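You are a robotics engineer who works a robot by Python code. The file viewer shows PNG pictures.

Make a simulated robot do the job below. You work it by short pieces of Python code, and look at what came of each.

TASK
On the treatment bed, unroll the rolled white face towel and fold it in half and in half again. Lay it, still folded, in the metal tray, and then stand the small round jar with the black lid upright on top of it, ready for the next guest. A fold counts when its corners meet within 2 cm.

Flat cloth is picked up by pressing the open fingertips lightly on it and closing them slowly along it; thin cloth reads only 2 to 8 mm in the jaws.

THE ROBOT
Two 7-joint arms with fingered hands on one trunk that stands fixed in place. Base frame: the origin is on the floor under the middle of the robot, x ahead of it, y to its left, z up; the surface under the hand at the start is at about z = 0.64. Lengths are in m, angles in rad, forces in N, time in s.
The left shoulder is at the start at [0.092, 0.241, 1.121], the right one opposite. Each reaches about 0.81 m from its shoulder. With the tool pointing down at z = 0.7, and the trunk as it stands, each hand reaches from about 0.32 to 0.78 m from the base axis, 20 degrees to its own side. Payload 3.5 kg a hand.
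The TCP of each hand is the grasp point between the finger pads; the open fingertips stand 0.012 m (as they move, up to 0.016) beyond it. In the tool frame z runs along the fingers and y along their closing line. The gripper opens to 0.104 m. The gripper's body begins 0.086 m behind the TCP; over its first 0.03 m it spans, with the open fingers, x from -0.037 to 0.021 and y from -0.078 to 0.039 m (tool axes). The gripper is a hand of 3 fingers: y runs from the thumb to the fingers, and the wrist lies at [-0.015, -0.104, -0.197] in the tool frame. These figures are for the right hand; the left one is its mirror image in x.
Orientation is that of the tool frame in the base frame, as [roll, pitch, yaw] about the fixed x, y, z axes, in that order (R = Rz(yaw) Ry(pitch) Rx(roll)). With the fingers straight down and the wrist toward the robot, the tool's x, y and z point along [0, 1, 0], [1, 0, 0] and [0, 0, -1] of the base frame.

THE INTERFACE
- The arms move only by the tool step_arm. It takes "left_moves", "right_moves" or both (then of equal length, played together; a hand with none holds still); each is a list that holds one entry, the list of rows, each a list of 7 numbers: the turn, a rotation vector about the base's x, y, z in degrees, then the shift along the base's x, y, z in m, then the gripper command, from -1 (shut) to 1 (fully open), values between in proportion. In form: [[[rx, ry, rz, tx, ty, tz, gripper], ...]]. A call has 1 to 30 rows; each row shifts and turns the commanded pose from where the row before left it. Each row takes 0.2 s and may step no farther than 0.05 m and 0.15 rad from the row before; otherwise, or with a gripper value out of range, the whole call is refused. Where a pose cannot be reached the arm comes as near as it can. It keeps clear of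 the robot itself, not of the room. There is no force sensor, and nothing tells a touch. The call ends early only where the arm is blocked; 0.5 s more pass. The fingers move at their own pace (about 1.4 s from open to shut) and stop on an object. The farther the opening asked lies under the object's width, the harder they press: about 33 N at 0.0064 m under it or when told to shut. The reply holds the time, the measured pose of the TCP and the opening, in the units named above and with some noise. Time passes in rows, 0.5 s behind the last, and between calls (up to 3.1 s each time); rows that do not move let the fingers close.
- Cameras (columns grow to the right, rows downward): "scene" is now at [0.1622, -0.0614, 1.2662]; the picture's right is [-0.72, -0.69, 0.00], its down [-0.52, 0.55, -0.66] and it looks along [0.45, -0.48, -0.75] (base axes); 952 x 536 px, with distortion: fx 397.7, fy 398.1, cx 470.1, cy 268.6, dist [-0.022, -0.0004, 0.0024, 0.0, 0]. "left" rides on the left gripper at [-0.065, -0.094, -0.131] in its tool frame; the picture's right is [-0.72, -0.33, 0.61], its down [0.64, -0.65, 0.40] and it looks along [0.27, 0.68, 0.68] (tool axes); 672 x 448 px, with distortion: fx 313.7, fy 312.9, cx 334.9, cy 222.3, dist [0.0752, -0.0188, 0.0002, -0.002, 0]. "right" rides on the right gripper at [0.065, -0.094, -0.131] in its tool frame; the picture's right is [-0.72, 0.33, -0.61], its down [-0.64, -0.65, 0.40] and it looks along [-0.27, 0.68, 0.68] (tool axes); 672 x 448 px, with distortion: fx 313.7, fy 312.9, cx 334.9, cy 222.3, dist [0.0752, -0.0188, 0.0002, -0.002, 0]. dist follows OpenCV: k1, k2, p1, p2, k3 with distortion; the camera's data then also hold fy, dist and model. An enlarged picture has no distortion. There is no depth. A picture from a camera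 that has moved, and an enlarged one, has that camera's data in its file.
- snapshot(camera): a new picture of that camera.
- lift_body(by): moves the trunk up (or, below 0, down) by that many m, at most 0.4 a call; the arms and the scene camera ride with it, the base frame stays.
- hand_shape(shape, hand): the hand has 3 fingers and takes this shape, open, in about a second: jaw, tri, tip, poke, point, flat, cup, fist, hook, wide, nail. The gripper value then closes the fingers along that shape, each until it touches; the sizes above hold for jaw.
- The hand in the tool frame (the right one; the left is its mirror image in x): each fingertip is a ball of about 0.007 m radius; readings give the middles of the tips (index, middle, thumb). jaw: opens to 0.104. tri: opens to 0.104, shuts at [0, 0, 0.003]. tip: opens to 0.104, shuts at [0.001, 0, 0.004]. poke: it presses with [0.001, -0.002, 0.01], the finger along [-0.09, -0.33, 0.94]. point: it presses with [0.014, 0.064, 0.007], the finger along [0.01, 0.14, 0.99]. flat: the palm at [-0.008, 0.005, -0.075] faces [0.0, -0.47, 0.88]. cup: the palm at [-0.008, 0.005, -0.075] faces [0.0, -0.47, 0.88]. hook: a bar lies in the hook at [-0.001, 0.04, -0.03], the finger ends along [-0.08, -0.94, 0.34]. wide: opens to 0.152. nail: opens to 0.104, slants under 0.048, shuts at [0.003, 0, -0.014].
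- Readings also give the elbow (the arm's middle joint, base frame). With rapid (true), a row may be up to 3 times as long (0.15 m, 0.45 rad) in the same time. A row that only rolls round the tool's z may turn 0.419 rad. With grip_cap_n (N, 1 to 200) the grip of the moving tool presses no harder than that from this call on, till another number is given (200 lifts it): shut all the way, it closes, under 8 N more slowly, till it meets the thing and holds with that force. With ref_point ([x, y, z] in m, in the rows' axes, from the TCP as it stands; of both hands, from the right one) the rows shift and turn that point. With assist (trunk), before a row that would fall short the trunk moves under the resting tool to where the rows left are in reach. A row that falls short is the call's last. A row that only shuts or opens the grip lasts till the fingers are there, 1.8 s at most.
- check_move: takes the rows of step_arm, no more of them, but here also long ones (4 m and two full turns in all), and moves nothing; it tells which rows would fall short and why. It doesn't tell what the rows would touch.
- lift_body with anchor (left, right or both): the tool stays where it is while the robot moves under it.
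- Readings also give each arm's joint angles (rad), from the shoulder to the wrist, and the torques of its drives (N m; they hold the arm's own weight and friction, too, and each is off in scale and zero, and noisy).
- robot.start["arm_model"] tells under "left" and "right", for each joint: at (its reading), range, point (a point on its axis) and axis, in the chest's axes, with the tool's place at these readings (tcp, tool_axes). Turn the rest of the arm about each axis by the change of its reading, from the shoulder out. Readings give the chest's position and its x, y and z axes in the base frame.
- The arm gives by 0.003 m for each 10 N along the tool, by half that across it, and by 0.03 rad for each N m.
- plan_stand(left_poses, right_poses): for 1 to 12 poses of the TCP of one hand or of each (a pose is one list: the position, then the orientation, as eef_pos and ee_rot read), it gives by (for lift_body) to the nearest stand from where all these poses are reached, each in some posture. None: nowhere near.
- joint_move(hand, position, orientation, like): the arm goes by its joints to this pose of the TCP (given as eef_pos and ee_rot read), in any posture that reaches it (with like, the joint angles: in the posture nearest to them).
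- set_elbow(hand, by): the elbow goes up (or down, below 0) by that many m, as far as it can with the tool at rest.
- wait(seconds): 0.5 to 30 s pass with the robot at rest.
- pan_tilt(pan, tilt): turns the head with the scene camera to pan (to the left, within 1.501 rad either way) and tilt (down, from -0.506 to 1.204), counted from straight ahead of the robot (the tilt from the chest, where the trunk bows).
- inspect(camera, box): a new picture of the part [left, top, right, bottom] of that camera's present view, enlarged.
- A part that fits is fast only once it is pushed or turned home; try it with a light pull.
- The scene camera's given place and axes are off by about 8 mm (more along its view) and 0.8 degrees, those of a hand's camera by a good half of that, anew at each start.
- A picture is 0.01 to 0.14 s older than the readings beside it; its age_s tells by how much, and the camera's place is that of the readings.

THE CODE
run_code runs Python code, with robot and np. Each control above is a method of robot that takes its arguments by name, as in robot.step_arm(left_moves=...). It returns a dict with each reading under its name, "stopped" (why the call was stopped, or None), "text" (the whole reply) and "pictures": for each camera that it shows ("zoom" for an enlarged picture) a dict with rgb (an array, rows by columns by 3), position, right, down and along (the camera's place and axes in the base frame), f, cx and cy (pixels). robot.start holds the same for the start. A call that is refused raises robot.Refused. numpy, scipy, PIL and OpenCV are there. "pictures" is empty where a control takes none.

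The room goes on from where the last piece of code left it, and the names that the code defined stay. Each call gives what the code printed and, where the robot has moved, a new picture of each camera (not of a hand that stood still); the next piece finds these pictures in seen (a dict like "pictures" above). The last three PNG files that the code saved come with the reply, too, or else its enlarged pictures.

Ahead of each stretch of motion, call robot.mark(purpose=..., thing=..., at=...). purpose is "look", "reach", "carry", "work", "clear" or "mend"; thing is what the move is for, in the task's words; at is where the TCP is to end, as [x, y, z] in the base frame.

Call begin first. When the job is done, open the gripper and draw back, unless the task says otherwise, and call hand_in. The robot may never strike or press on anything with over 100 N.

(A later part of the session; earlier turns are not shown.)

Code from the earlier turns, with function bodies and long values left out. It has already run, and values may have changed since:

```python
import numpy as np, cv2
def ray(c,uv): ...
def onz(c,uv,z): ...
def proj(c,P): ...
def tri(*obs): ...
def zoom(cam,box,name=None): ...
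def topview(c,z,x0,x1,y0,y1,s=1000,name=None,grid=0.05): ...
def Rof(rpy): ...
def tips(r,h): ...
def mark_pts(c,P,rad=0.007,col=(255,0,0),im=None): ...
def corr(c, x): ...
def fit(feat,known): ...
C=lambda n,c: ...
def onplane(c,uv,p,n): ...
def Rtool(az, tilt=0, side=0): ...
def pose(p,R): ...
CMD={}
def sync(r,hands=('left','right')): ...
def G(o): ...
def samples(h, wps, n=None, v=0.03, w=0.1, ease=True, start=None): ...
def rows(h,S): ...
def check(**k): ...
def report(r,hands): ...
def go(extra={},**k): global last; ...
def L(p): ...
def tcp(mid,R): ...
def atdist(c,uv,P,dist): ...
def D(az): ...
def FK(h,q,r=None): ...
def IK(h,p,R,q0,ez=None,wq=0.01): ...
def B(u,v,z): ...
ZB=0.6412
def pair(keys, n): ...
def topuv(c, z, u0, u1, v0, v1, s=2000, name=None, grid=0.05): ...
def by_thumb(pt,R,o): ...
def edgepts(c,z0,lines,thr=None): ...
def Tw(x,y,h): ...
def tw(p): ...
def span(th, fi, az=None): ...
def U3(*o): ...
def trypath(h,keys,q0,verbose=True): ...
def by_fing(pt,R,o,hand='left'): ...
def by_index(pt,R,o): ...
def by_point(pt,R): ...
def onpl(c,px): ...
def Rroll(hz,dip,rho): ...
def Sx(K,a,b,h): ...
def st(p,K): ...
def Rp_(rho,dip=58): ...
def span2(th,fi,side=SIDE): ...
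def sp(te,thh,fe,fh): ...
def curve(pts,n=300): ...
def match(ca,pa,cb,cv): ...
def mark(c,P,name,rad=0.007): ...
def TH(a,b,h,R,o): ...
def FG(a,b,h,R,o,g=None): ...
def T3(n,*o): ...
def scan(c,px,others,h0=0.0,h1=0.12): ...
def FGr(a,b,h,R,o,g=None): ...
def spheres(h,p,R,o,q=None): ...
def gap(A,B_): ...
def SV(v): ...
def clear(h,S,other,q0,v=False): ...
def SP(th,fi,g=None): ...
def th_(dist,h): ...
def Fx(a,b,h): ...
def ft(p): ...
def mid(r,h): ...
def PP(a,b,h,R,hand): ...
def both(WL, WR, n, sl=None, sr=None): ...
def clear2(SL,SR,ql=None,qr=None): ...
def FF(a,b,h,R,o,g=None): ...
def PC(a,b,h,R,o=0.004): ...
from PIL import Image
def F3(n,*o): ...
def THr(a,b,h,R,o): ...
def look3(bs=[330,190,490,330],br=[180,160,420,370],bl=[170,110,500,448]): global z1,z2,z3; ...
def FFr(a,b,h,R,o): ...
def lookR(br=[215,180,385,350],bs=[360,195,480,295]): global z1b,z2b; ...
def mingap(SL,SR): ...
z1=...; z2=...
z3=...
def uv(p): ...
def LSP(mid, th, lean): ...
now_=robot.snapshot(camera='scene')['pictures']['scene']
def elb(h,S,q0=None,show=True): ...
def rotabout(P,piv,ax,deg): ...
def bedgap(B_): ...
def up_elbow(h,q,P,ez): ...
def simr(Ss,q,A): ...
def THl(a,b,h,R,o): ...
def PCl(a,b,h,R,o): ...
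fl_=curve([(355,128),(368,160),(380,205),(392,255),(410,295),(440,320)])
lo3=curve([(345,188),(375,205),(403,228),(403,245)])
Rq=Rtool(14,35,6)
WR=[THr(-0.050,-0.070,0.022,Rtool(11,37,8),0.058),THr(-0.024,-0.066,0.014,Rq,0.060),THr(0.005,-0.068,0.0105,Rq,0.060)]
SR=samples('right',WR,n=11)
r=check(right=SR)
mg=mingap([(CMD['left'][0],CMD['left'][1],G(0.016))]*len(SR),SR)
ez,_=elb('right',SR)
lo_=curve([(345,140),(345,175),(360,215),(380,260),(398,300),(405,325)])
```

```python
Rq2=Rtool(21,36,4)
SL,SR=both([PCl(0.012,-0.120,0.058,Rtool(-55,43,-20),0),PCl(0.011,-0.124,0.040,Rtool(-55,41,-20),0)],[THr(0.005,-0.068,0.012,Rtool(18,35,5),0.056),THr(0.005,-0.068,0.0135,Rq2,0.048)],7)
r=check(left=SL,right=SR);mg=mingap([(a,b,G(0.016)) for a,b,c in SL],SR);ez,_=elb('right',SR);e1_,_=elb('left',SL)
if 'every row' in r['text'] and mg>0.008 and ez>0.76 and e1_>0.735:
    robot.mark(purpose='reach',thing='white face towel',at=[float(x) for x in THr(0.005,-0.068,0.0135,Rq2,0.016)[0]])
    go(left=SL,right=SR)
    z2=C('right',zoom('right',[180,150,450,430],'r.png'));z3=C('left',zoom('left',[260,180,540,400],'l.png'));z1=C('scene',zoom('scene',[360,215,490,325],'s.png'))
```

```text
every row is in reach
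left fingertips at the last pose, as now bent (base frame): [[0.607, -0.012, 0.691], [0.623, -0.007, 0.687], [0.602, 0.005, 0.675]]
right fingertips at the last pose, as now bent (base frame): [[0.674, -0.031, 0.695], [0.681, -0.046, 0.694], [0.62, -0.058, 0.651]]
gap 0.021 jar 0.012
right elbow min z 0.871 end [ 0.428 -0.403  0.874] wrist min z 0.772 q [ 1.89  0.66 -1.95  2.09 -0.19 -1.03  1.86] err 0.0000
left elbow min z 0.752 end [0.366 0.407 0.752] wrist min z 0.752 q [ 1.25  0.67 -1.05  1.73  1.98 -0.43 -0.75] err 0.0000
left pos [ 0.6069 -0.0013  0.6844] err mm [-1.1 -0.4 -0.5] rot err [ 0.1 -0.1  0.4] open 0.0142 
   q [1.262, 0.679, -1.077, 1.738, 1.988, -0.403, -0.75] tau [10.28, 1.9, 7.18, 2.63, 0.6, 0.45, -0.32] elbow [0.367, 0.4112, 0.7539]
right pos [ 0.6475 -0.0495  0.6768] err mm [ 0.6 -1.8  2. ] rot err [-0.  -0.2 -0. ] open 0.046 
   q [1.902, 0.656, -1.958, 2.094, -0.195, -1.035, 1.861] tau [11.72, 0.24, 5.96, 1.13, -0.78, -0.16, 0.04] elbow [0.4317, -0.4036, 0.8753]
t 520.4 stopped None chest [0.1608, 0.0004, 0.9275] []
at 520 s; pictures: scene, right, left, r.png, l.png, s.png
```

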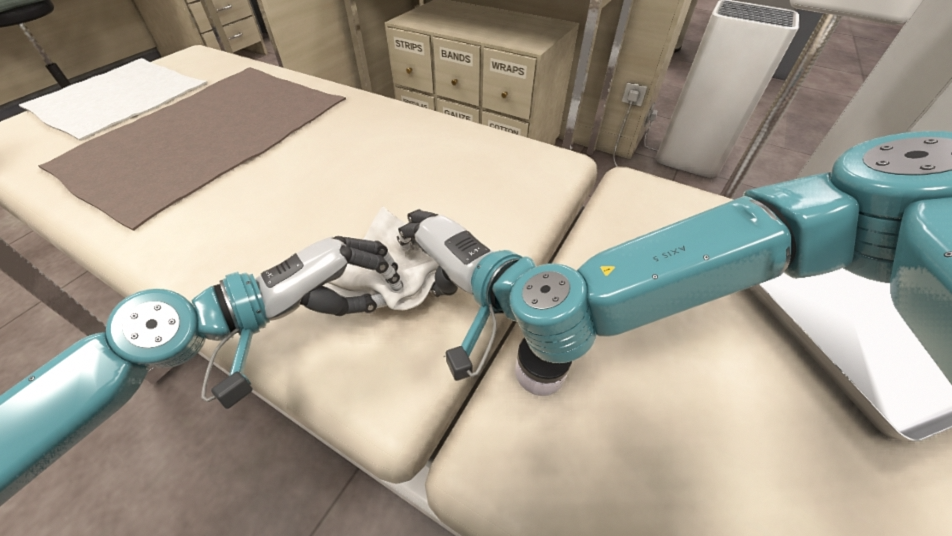

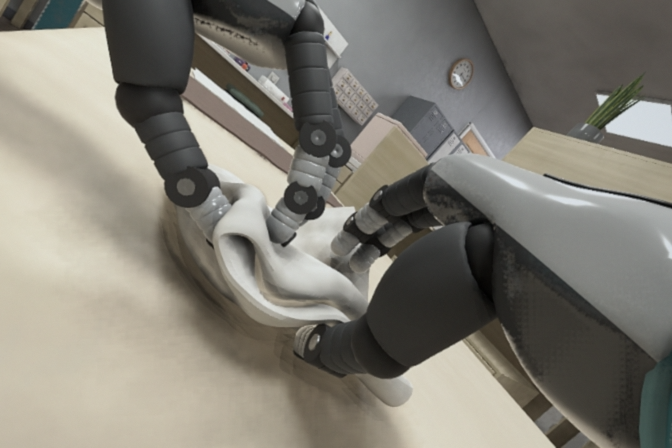

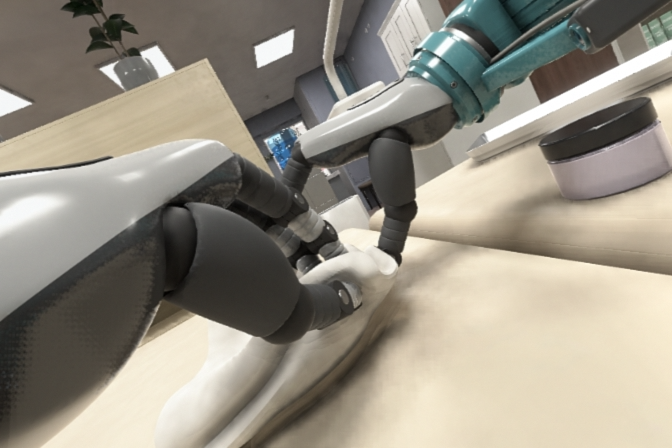

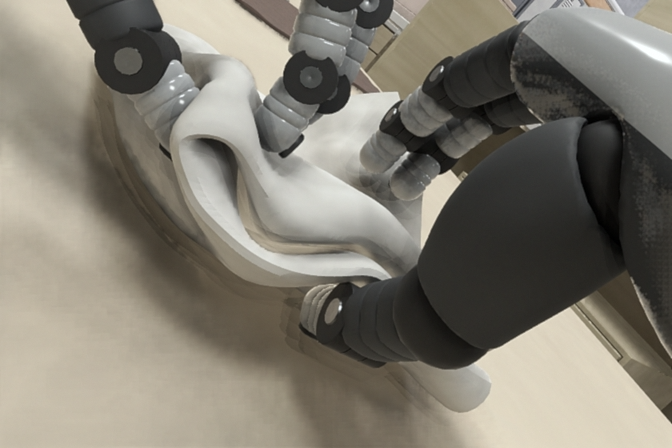

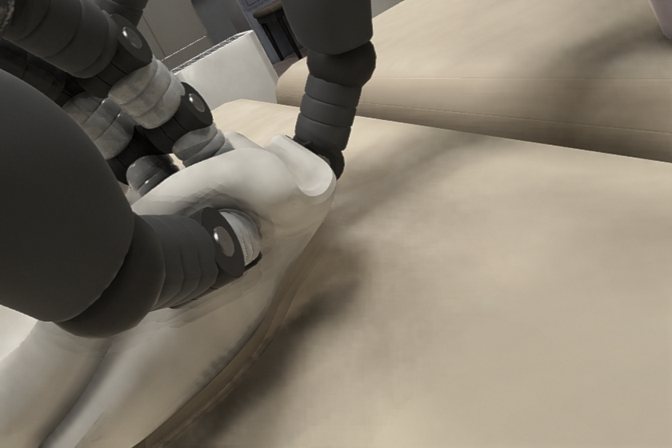

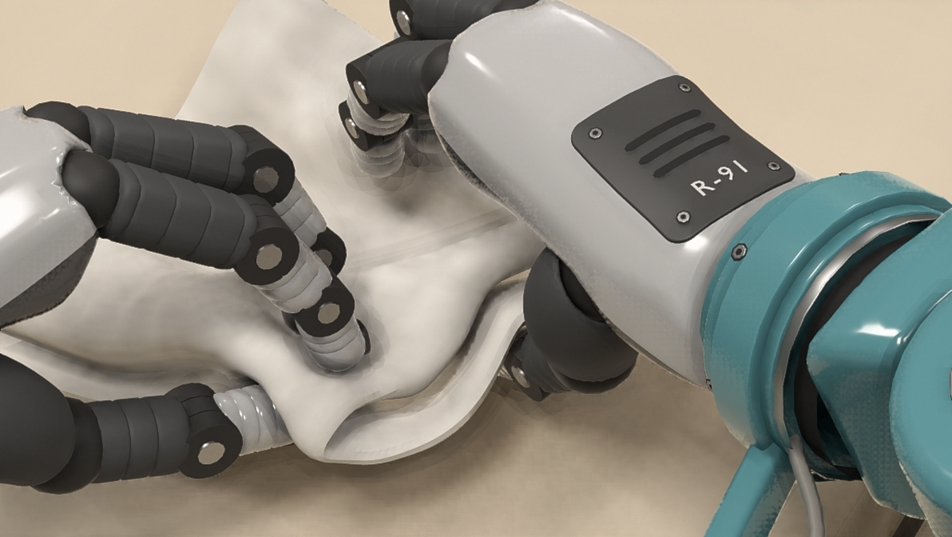

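```python
SR=samples('right',[THr(0.006,-0.068,0.0145,Rq2,0.015)],n=7)
SR+=[(SR[-1][0],SR[-1][1],-1.0)]*3
r=check(right=SR);mg=mingap([(CMD['left'][0],CMD['left'][1],G(0.016))]*len(SR),SR)
if 'every row' in r['text'] and mg>0.008:
    go(right=SR,extra=dict(grip_cap_n=8))
    z2=C('right',zoom('right',[180,150,450,430],'r.png'));z3=C('left',zoom('left',[260,180,540,400],'l.png'));z1=C('scene',zoom('scene',[340,190,490,325],'s.png'))
```

```text
every row is in reach
right fingertips at the last pose, as now bent (base frame): [[0.659, -0.037, 0.683], [0.665, -0.053, 0.682], [0.613, -0.061, 0.646]]
gap 0.023 jar 0.005
at 520 s; pictures: scene
```

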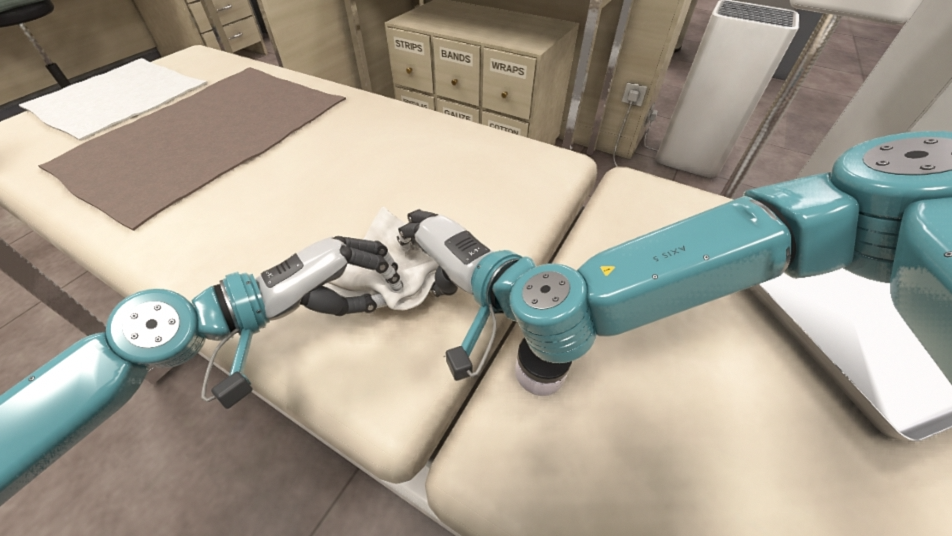

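```python
Rq2=Rtool(21,35,4)
SR=samples('right',[THr(0.006,-0.068,0.017,Rq2,0.015)],n=7)
SR+=[(SR[-1][0],SR[-1][1],-1.0)]*3
r=check(right=SR);mg=mingap([(CMD['left'][0],CMD['left'][1],G(0.016))]*len(SR),SR)
if 'every row' in r['text'] and mg>0.008:
    go(right=SR,extra=dict(grip_cap_n=8))
    z2=C('right',zoom('right',[180,150,450,430],'r.png'));z3=C('left',zoom('left',[260,180,540,400],'l.png'));z1=C('scene',zoom('scene',[340,190,490,325],'s.png'))
```

```text
every row is in reach
right fingertips at the last pose, as now bent (base frame): [[0.659, -0.037, 0.684], [0.666, -0.052, 0.683], [0.612, -0.061, 0.649]]
gap 0.023 jar 0.010
right pos [ 0.6352 -0.0508  0.6695] err mm [-0.3  1.1  1. ] rot err [ 0.1 -0.2 -0.1] open 0.0132 
   q [1.887, 0.674, -1.962, 2.128, -0.195, -1.052, 1.854] tau [12.03, -0.22, 5.8, 1.27, -0.72, -0.17, 0.04] elbow [0.4259, -0.4085, 0.8696]
t 523.1 stopped None chest [0.1608, 0.0004, 0.9275] []
at 523 s; pictures: scene, right, r.png, l.png, s.png
```

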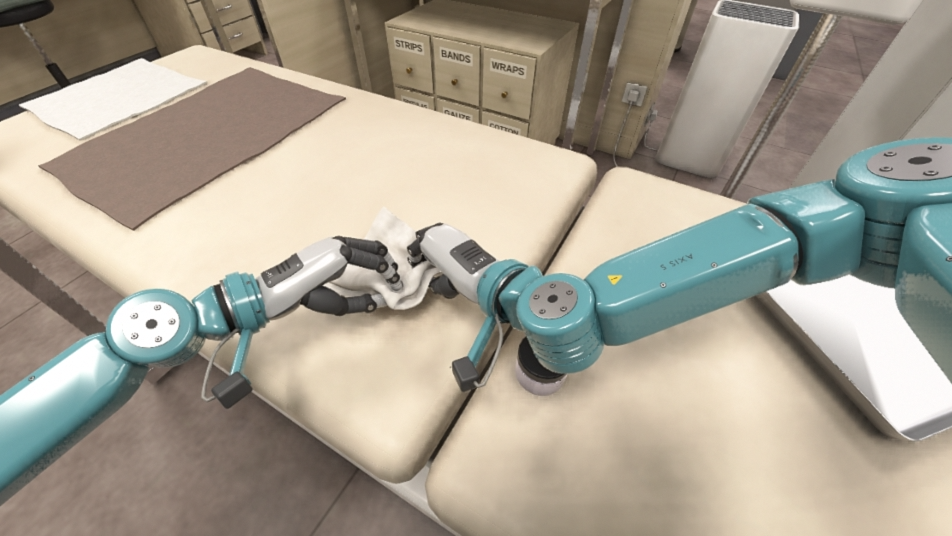

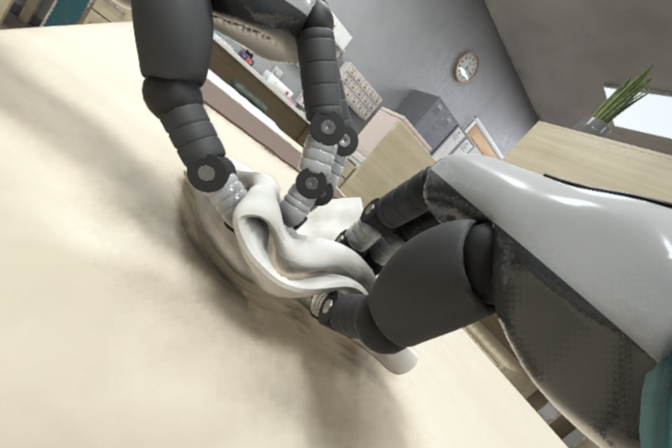

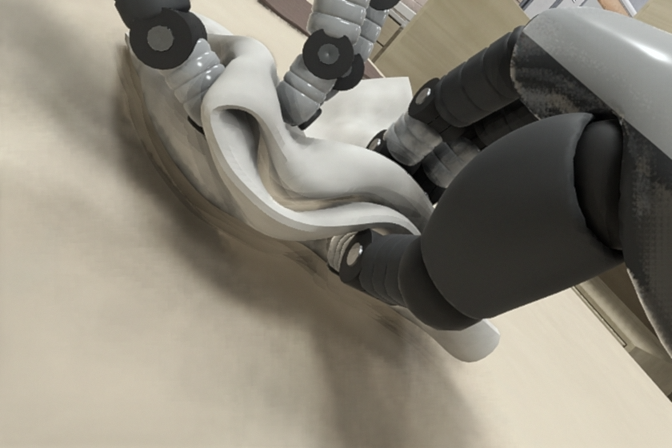

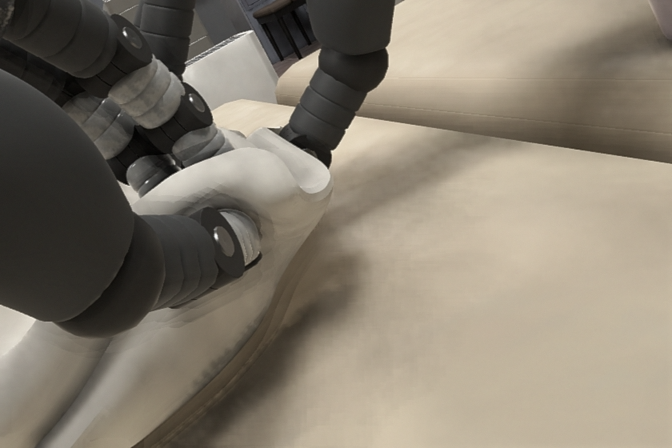

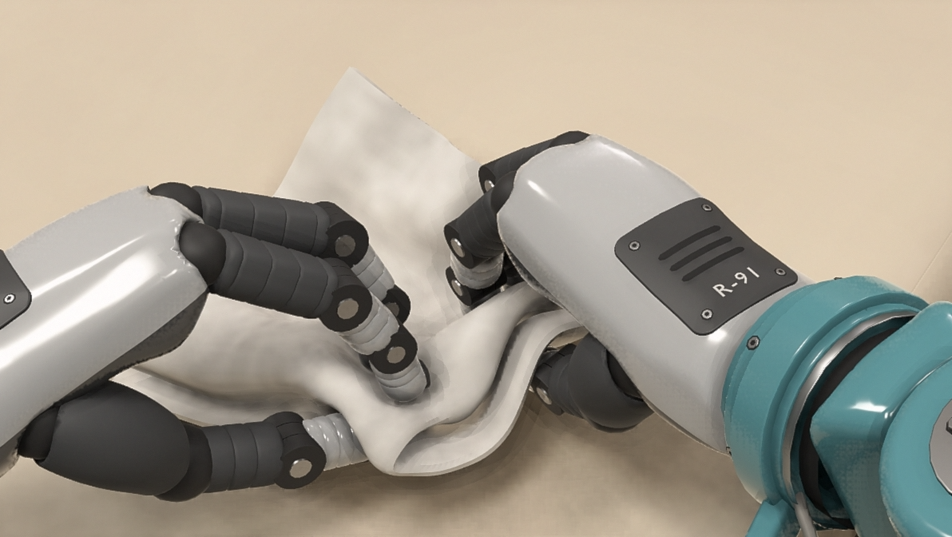

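```python
Rp4=Rtool(-55,38,-20)
WL=[PCl(0.011,-0.131,0.038,Rp4,0.05),PCl(0.008,-0.175,0.052,Rtool(-54,33,-15),0.06),PCl(0.010,-0.27,0.095,Rtool(-50,22,-5),0.06)]
SL=samples('left',WL[:1],n=4)
SL+=samples('left',WL[1:],n=9,start=SL[-1])
r=check(left=SL);mg=mingap(SL,[(CMD['right'][0],CMD['right'][1],G(0.014))]*len(SL));e1_,_=elb('left',SL)
if 'every row' in r['text'] and mg>0.008 and e1_>0.735:
    robot.mark(purpose='clear',thing='white face towel',at=[float(x) for x in SL[-1][0]])
    go(left=SL)
    z2=C('right',zoom('right',[150,120,470,430],'r.png'));z3=C('left',zoom('left',[200,100,560,400],'l.png'));z1=C('scene',zoom('scene',[320,180,490,335],'s.png'))
```

```text
every row is in reach
left fingertips at the last pose, as now bent (base frame): [[0.544, 0.115, 0.742], [0.558, 0.125, 0.741], [0.534, 0.135, 0.734]]
gap 0.015 jar 0.010
left elbow min z 0.757 end [0.303 0.512 0.864] wrist min z 0.754 q [ 1.53  1.19 -1.15  2.33  1.21 -0.64  0.32] err 0.0000
left pos [0.5406 0.1283 0.7395] err mm [-0.7  0.4 -1.1] rot err [0.2 0.  0.1] open 0.0579 
   q [1.642, 1.21, -1.279, 2.327, 1.203, -0.597, 0.351] tau [8.15, 2.51, 6.79, 0.49, 0.18, 0.87, -0.31] elbow [0.305, 0.5133, 0.8739]
t 526.3 stopped None chest [0.1609, 0.0004, 0.9273] []
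at 526 s; pictures: scene, left, r.png, l.png, s.png
```

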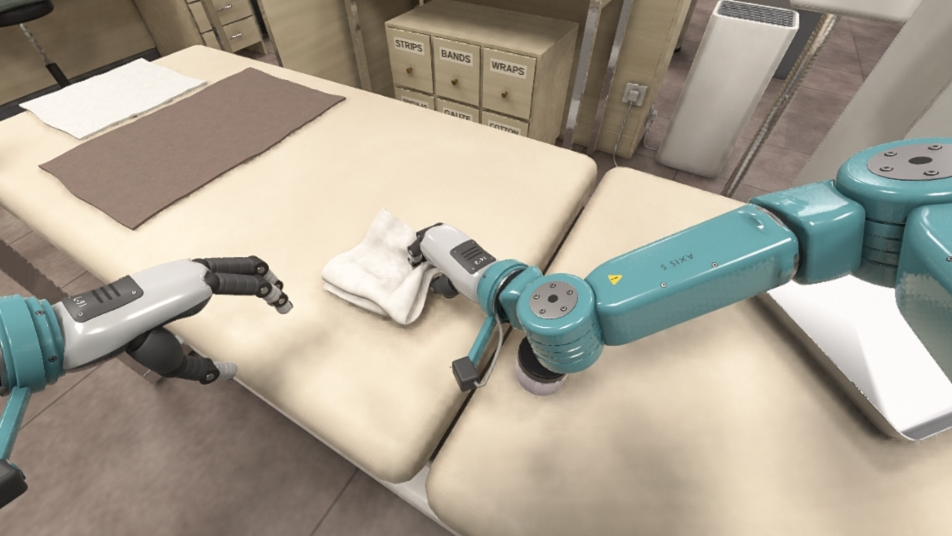

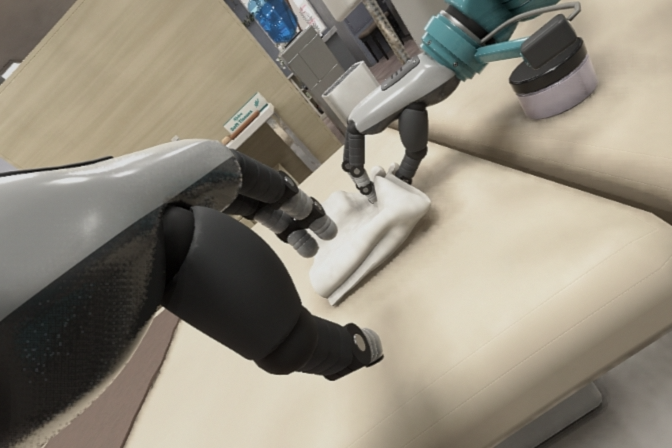

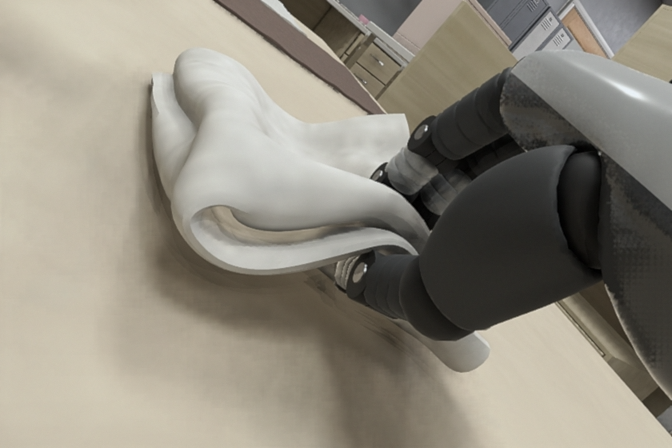

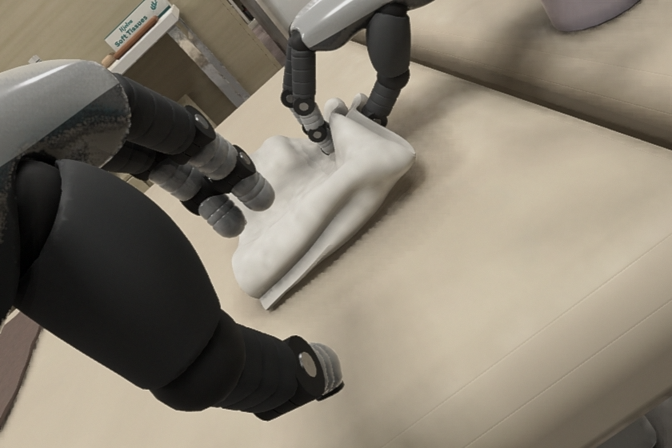

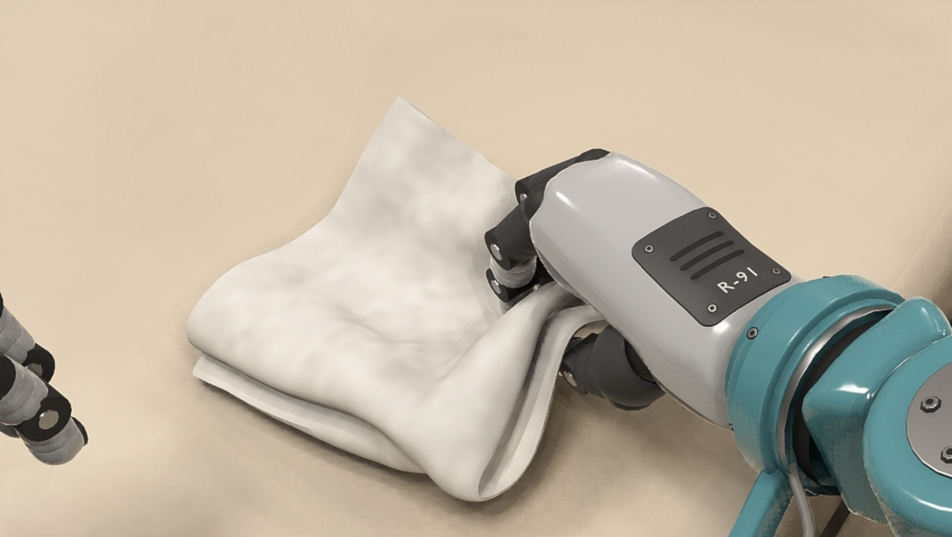

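```python
Pgrasp=CMD['right']
robot.mark(purpose='carry',thing='white face towel',at=[float(x) for x in CMD['right'][0]+np.array([0,0,0.10])])
last=robot.lift_body(by=0.10)
print(last['text'])
sync(last,['left','right'])
z2=C('right',zoom('right',[100,100,500,448],'r.png'));z3=C('left',zoom('left',[220,120,580,420],'l.png'))
s_=robot.snapshot(camera='scene')['pictures']['scene'];Image.fromarray(s_['rgb']).save('s.png')
```

```text
clock: 528.1
left_eef_pos: [0.5412, 0.1297, 0.8387]
left_ee_rot: [2.758, 0.083, 0.664]
left_opening: 0.0579
left_shape: jaw
left_fingertips: [[-0.0067, 0.036, 0.0039], [0.011, 0.037, 0.0042], [0.0011, -0.0382, 0.0032]]
left_joint angles: [1.171, 1.014, -0.85, 2.138, 1.307, -0.796, 0.098]
left_joint torques: [9.35, 4.44, 7.17, 1.66, 0.11, 0.77, -0.22]
left_elbow: [0.276, 0.487, 0.9167]
right_eef_pos: [0.6353, -0.0521, 0.7687]
right_ee_rot: [2.53, -0.058, 1.976]
right_opening: 0.012
right_shape: jaw
right_fingertips: [[0.0057, 0.0111, 0.0027], [-0.0105, 0.0113, 0.003], [0.0007, -0.0111, 0.0026]]
right_joint angles: [0.988, 0.562, -0.984, 1.95, 0.009, -0.846, 0.956]
right_joint torques: [11.68, 1.3, 5.32, 3.81, -0.58, 0.54, 0.12]
right_elbow: [0.3084, -0.3815, 0.8234]
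trunk travel left (down, up): [-0.122, 0.632]
chest position: [0.1128, -0.0008, 1.0272]
chest axes: [[0.9496, 0.0, -0.3133], [0.0, 1.0, 0.0], [0.3133, 0.0, 0.9496]]
head pan, tilt: [-0.251, 0.85]
at 529 s; pictures: scene, right, left, r.png, l.png, s.png
```

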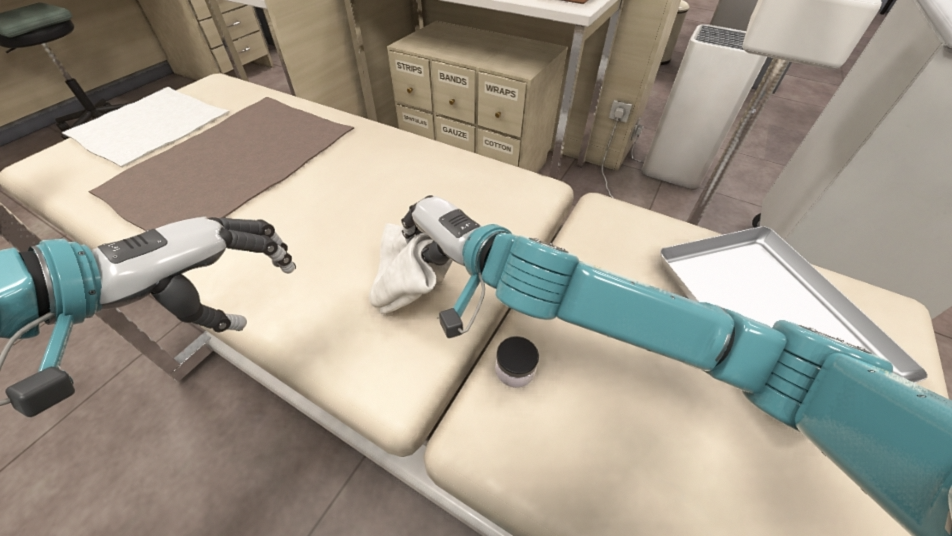

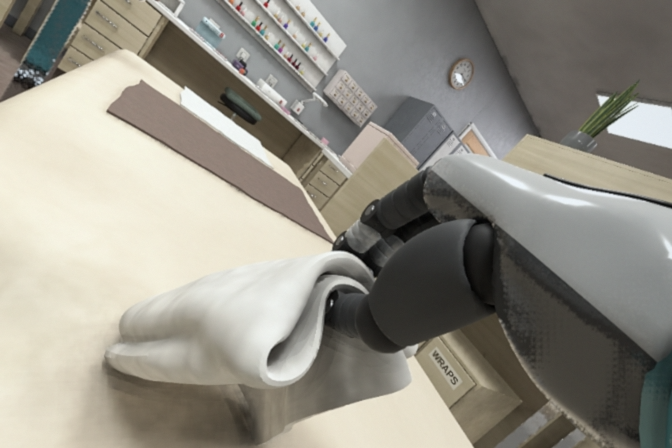

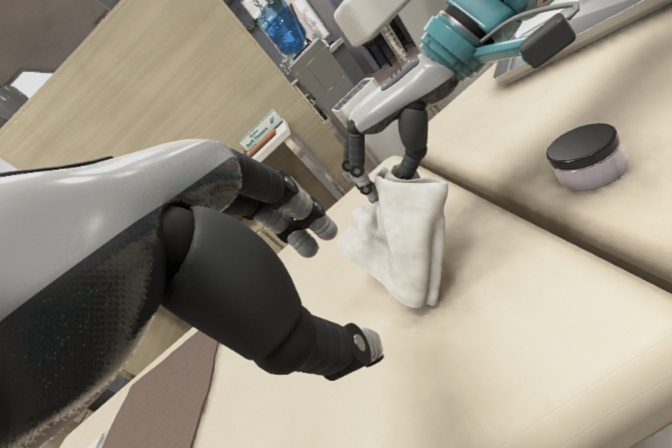

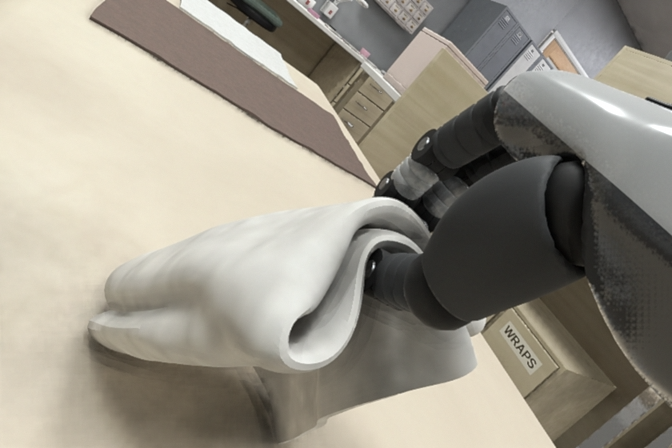

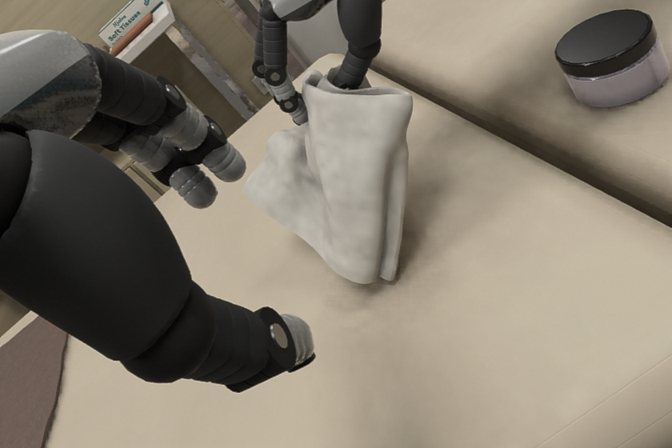

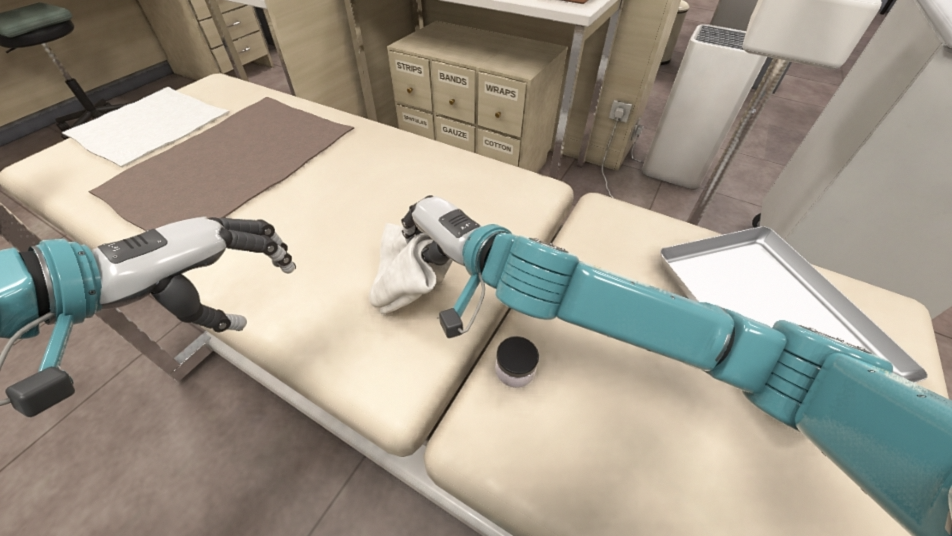

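```python
zt=C('scene',zoom('scene',[640,200,952,400],'s.png'))
cs=C('scene',s_);co=C('scene',now_)
for nm,pa,pb in [('far-left',(662,249),(711,226)),('far-right',(766,227),(834,203))]:
    P_,e_=tri((cs,pa),(co,pb));print(nm,np.round(P_,3),e_)
for zz in (0.665,0.67,0.675):
    print(zz,[np.round(onz(cs,px,zz)[:2],3) for px in [(662,249),(766,227),(926,376)]],[np.round(onz(co,px,zz)[:2],3) for px in [(711,226),(834,203),(912,440)]])
```

```text
far-left [ 0.613 -0.469  0.677] [0.0008, 0.0008]
far-right [ 0.599 -0.669  0.693] [0.0011, 0.0011]
0.665 [array([ 0.621, -0.48 ]), array([ 0.622, -0.707]), array([ 0.305, -0.708])] [array([ 0.624, -0.483]), array([ 0.621, -0.717]), array([ 0.301, -0.481])]
0.67 [array([ 0.617, -0.475]), array([ 0.618, -0.701]), array([ 0.305, -0.701])] [array([ 0.62 , -0.477]), array([ 0.617, -0.708]), array([ 0.301, -0.476])]
0.675 [array([ 0.613, -0.471]), array([ 0.615, -0.694]), array([ 0.304, -0.695])] [array([ 0.615, -0.472]), array([ 0.613, -0.699]), array([ 0.301, -0.47 ])]
at 529 s; pictures: s.png
```

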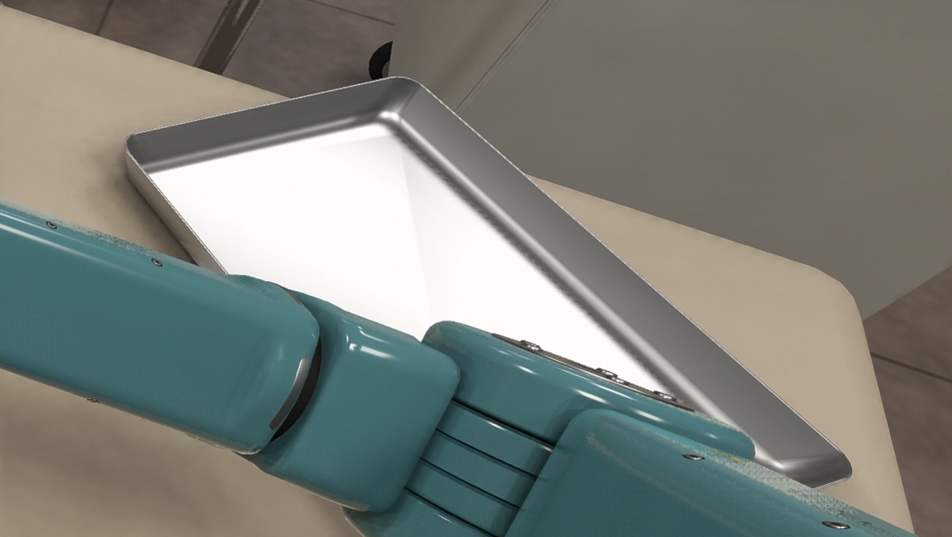

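```python
print('floor corners',np.round(onz(zt,(388,127),0.643),3),np.round(onz(zt,(150,174),0.643),3),np.round(onz(zt,(775,470),0.643),3))
pts_={'closed':onz(z1,(482,498),ZB+0.018),'opencrease':onz(z1,(190,350),ZB+0.012),'K2':onz(z1,(399,97),ZB+0.06)}
for k_,v_ in pts_.items(): print(k_,np.round(v_,3),np.round(v_-Pgrasp[0],3))
d_=pts_['opencrease']-pts_['closed'];print('crease heading',np.degrees(np.arctan2(d_[1],d_[0])))
d_=pts_['K2']-pts_['opencrease'];print('open heading',np.degrees(np.arctan2(d_[1],d_[0])))
F3('closed corner now',(z2,(300,368)),(z3,(411,96)))
F3('open crease now',(z2,(92,325)),(z3,(392,281)))
print(ft(CMD['right'][0]))
print('K1?',ft(onz(z2,(276,440),ZB+0.004)))
```

```text
floor corners [ 0.599 -0.686  0.643] [ 0.602 -0.493  0.643] [ 0.32  -0.7    0.643]
closed [ 0.572 -0.016  0.659] [-0.064  0.036 -0.009]
opencrease [0.673 0.084 0.653] [ 0.037  0.136 -0.015]
K2 [ 0.745 -0.013  0.701] [0.109 0.039 0.033]
crease heading 44.52282786196004
open heading -53.5072765953232
closed corner now [-0.0457 -0.0897  0.1074] [0.0026, 0.0026]
open crease now [ 0.0397 -0.1384  0.0014] [0.002, 0.002]
[ 0.0155 -0.0678  0.1275]
K1? [ 0.0249 -0.0286  0.004 ]
at 529 s; pictures: none, as the robot has not moved
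```

```python
Rt=Rtool(-19,47,4)
WR=[(np.array([0.640,-0.065,0.825]),Rtool(18,38,4),-1),(np.array([0.622,-0.25,0.855]),Rtool(5,42,4),-1),(np.array([0.565,-0.50,0.850]),Rtool(-13,46,4),-1),(np.array([0.528,-0.590,0.800]),Rt,-1)]
SR=samples('right',WR,v=0.032)
print(len(SR))
r=check(right=SR);mg=mingap([CMD['left']]*len(SR),SR);ez,qe=elb('right',SR)
Sd=samples('right',[(np.array([0.512,-0.59,0.768]),Rt,-1),(np.array([0.472,-0.59,0.745]),Rtool(-19,44,4),-1),(np.array([0.442,-0.59,0.713]),Rtool(-19,39,4),-1),(np.array([0.425,-0.59,0.672]),Rtool(-19,35,4),-1)],n=14,start=SR[-1])
ez2,_=elb('right',Sd,qe)
if 'every row' in r['text'] and mg>0.008 and ez>0.77:
    robot.mark(purpose='carry',thing='white face towel',at=[0.425,-0.59,0.672])
    last=robot.pan_tilt(pan=-0.98,tilt=0.68)
    go(right=SR)
    z2=C('right',zoom('right',[100,100,500,448],'r.png'))
```

```text
24
every row is in reach
right fingertips at the last pose, as now bent (base frame): [[0.539, -0.587, 0.807], [0.534, -0.603, 0.806], [0.522, -0.588, 0.791]]
gap 0.140 jar 0.115
right elbow min z 0.821 end [ 0.137 -0.54   1.072] wrist min z 0.857 q [ 0.5   1.82 -1.05  1.86 -1.01 -0.85  2.86] err 0.0000
right elbow min z 1.033 end [ 0.127 -0.544  1.033] wrist min z 0.772 q [ 0.7   1.71 -1.58  1.78 -1.19 -0.93  2.99] err 0.0000
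right pos [ 0.5275 -0.5884  0.7997] err mm [-0.5  1.6 -0.3] rot err [ 0.1  0.  -0.1] open 0.0119 
   q [0.391, 1.822, -0.969, 1.85, -1.004, -0.871, 2.883] tau [4.76, 13.4, 5.01, -1.52, -0.18, -0.88, 0.1] elbow [0.1433, -0.5378, 1.0752]
t 536.0 stopped None chest [0.1113, -0.0001, 1.0309] []
at 537 s; pictures: scene, right, r.png
```

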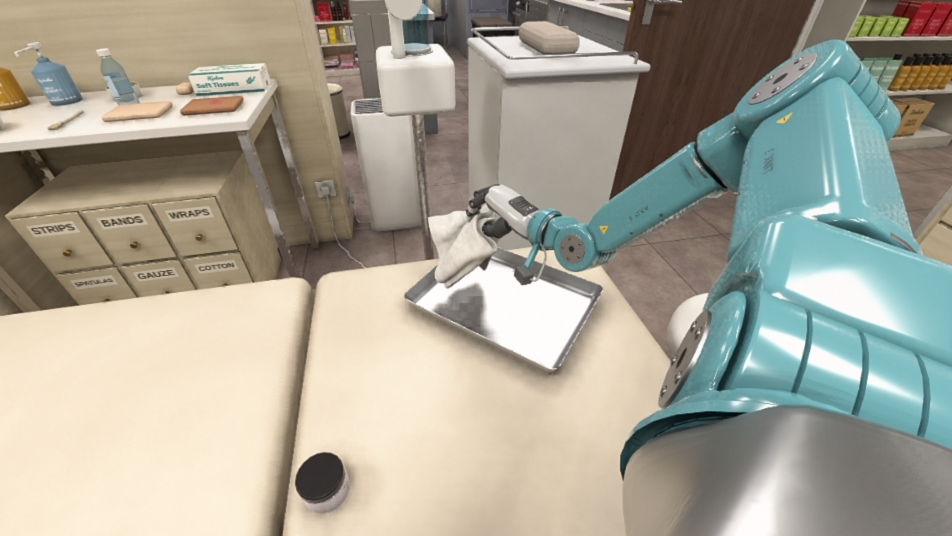

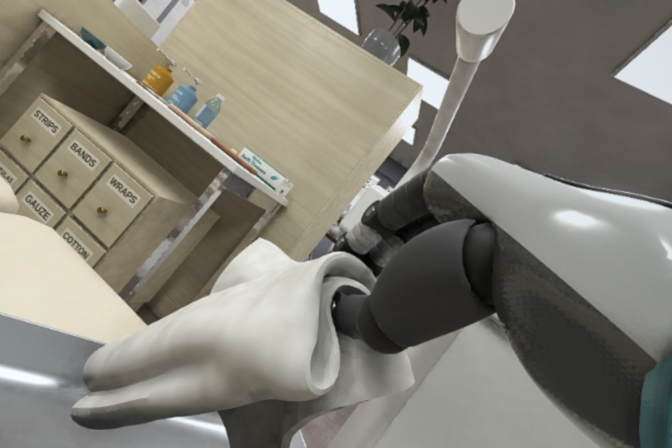

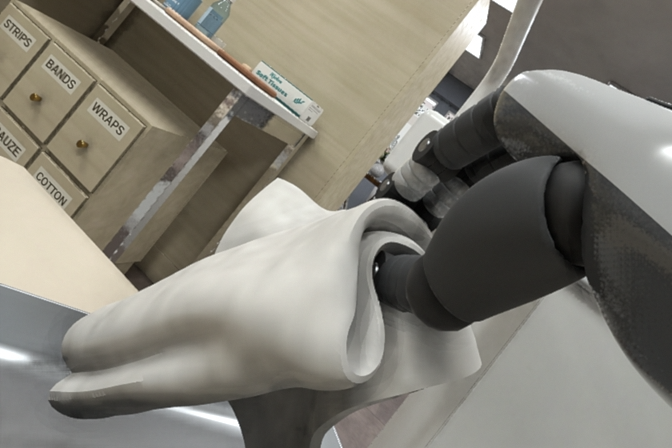

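```python
z1=C('scene',zoom('scene',[390,180,580,340],'s.png'))
z2=C('right',zoom('right',[40,220,440,448],'r.png'))
qn=np.array(last['right_joint angles'])
for ez in (1.0,0.95,0.9):
    q=qn
    for e_z in np.linspace(1.07,ez,8): q,e_,el=IK('right',CMD['right'][0],CMD['right'][1],q,ez=e_z)
    print(ez,np.round(q,2),np.round(el,3));elb('right',Sd,q)
```

```text
1.0 [ 2.    1.84 -2.24  1.85 -1.03 -0.53  2.56] [ 0.076 -0.538  1.   ]
right elbow min z 0.998 end [ 0.064 -0.535  0.998] wrist min z 0.772 q [ 1.93  1.85 -2.56  1.76 -1.32 -0.66  2.87] err 0.0000
0.95 [ 2.44  1.98 -2.48  1.85 -0.92 -0.35  2.27] [ 0.053 -0.524  0.95 ]
right elbow min z 0.940 end [ 0.064 -0.535  0.998] wrist min z 0.772 q [ 1.93  1.85 -2.56  1.76 -1.32 -0.66  2.87] err 0.0000
0.9 [ 2.68  2.14 -2.53  1.85 -0.49 -0.21  1.68] [ 0.043 -0.503  0.901]
right elbow min z 0.853 end [-0.016 -0.459  0.873] wrist min z 0.774 q [ 2.57  2.39 -2.56  1.77  0.74 -0.01  0.3 ] err 0.0010
at 537 s; pictures: s.png, r.png
```

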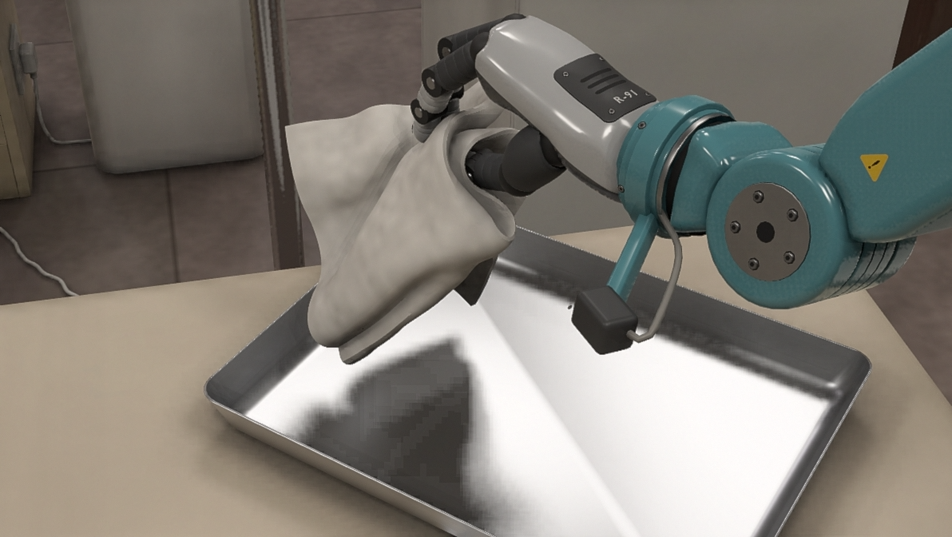

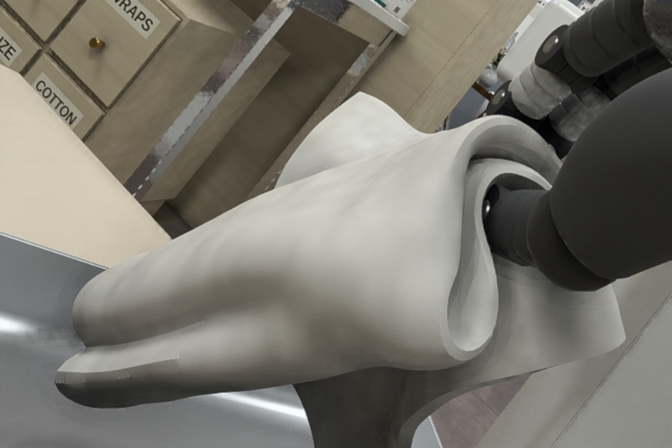

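```python
Pt=CMD['right'][0]
for nm,a_,b_ in [('open crease',(345,362),(57,380)),('K2',(287,127),(360,93)),('closed',(512,240),(462,358))]:
    P_,e_=tri((z1,a_),(z2,b_));print(nm,np.round(P_,3),np.round(P_-Pt,3),e_)
for zz in (0.66,0.67,0.68,0.69,0.70):
    P_=onz(z1,(473,305),zz);print('K1',np.round(P_,3),round(np.linalg.norm(P_-Pt),3),proj(z2,P_)[0].round())
print('reflection tip',np.round(onz(z1,(452,340),0.643),3))
for zz in (0.60,0.61,0.62): print(np.round(onz(z1,(452,340),zz),3))
print('rim',[np.round(onz(z1,px,0.672),3) for px in [(206,388),(520,226),(871,360)]])
print('floor',[np.round(onz(z1,px,0.643),3) for px in [(246,415),(835,398)]])
```

```text
open crease [ 0.561 -0.532  0.67 ] [ 0.033  0.058 -0.13 ] [0.0003, 0.0003]
K2 [ 0.631 -0.58   0.783] [ 0.103  0.01  -0.017] [0.0006, 0.0006]
closed [ 0.47  -0.565  0.778] [-0.058  0.025 -0.022] [0.0018, 0.0018]
K1 [ 0.532 -0.63   0.66 ] 0.146 [309. 531.]
K1 [ 0.526 -0.619  0.67 ] 0.133 [305. 524.]
K1 [ 0.52  -0.609  0.68 ] 0.122 [300. 515.]
K1 [ 0.514 -0.598  0.69 ] 0.111 [294. 506.]
K1 [ 0.507 -0.588  0.7  ] 0.102 [287. 495.]
reflection tip [ 0.536 -0.611  0.643]
[ 0.562 -0.653  0.6  ]
[ 0.556 -0.643  0.61 ]
[ 0.55  -0.633  0.62 ]
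rim [array([ 0.613, -0.47 ,  0.672]), array([ 0.542, -0.704,  0.672]), array([ 0.304, -0.702,  0.672])]
floor [array([ 0.601, -0.487,  0.643]), array([ 0.316, -0.692,  0.643])]
at 537 s; pictures: none, as the robot has not moved
```

```python
W1=[(np.array([0.542,-0.596,0.784]),Rtool(-19,47,4),-1),(np.array([0.515,-0.594,0.769]),Rtool(-19,46,4),-1),(np.array([0.478,-0.591,0.748]),Rtool(-19,43,4),-1)]
S1=samples('right',W1,n=11)
S2=samples('right',[(np.array([0.446,-0.589,0.714]),Rtool(-19,39,4),-1),(np.array([0.427,-0.588,0.673]),Rtool(-19,35,4),-1)],n=9,start=S1[-1])
r=check(right=S1+S2);ez,qe=elb('right',S1+S2)
if 'every row' in r['text'] and ez>0.8:
    go(right=S1)
    z1=C('scene',zoom('scene',[400,210,590,360],'s.png'))
    z2=C('right',zoom('right',[60,160,480,448],'r.png'))
```

```text
every row is in reach
right fingertips at the last pose, as now bent (base frame): [[0.439, -0.586, 0.678], [0.435, -0.602, 0.678], [0.419, -0.587, 0.666]]
right elbow min z 1.035 end [ 0.132 -0.543  1.035] wrist min z 0.773 q [ 0.55  1.7  -1.44  1.77 -1.17 -0.94  2.99] err 0.0000
right pos [ 0.479  -0.5911  0.7488] err mm [ 1.  -0.1  0.8] rot err [ 0.1 -0.2  0.3] open 0.0118 
   q [0.323, 1.806, -1.1, 1.847, -1.093, -0.981, 2.972] tau [3.48, 13.86, 3.93, -0.74, -0.19, -1.02, 0.14] elbow [0.1442, -0.5389, 1.0706]
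t 539.7 stopped None chest [0.1113, -0.0001, 1.031] []
at 540 s; pictures: scene, right, s.png, r.png
```

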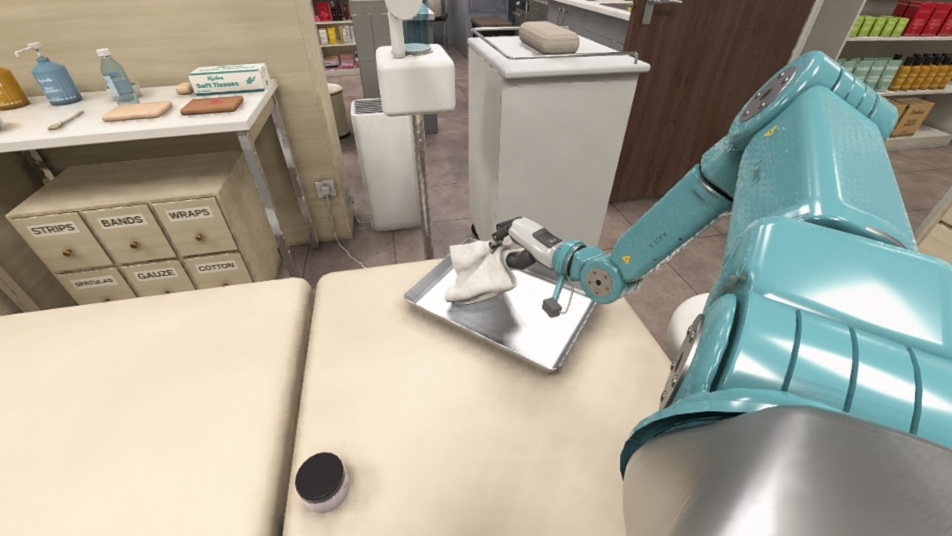

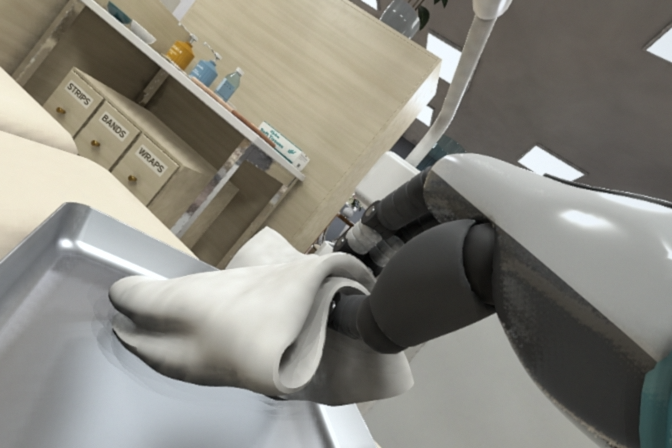

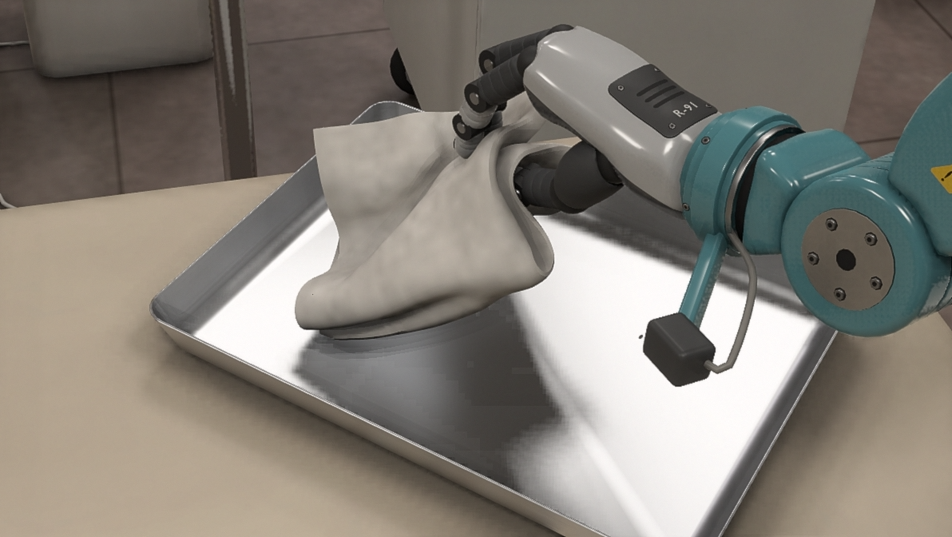

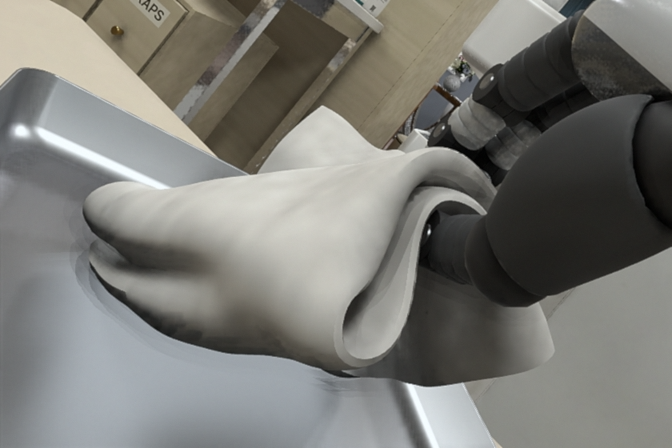

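```python
S2=samples('right',[(np.array([0.446,-0.589,0.714]),Rtool(-19,39,4),-1),(np.array([0.427,-0.588,0.673]),Rtool(-19,35,4),-1)],n=10)
r=check(right=S2);ez,qe=elb('right',S2)
if 'every row' in r['text'] and ez>0.8:
    go(right=S2)
    z1=C('scene',zoom('scene',[420,230,580,360],'s.png'))
    z2=C('right',zoom('right',[100,130,520,448],'r.png'))
```

```text
every row is in reach
right fingertips at the last pose, as now bent (base frame): [[0.439, -0.586, 0.678], [0.435, -0.602, 0.678], [0.419, -0.587, 0.666]]
right elbow min z 1.035 end [ 0.132 -0.543  1.035] wrist min z 0.773 q [ 0.55  1.7  -1.44  1.77 -1.17 -0.94  2.99] err 0.0000
right pos [ 0.4274 -0.5873  0.6722] err mm [ 0.4  0.7 -0.8] rot err [-0.   0.  -0.2] open 0.0112 
   q [0.255, 1.71, -1.185, 1.778, -1.143, -0.979, 3.009] tau [3.04, 13.02, 3.13, -0.51, -0.07, -0.92, 0.03] elbow [0.1411, -0.5432, 1.0381]
t 542.1 stopped None chest [0.1113, -0.0002, 1.0309] []
at 542 s; pictures: scene, right, s.png, r.png
```

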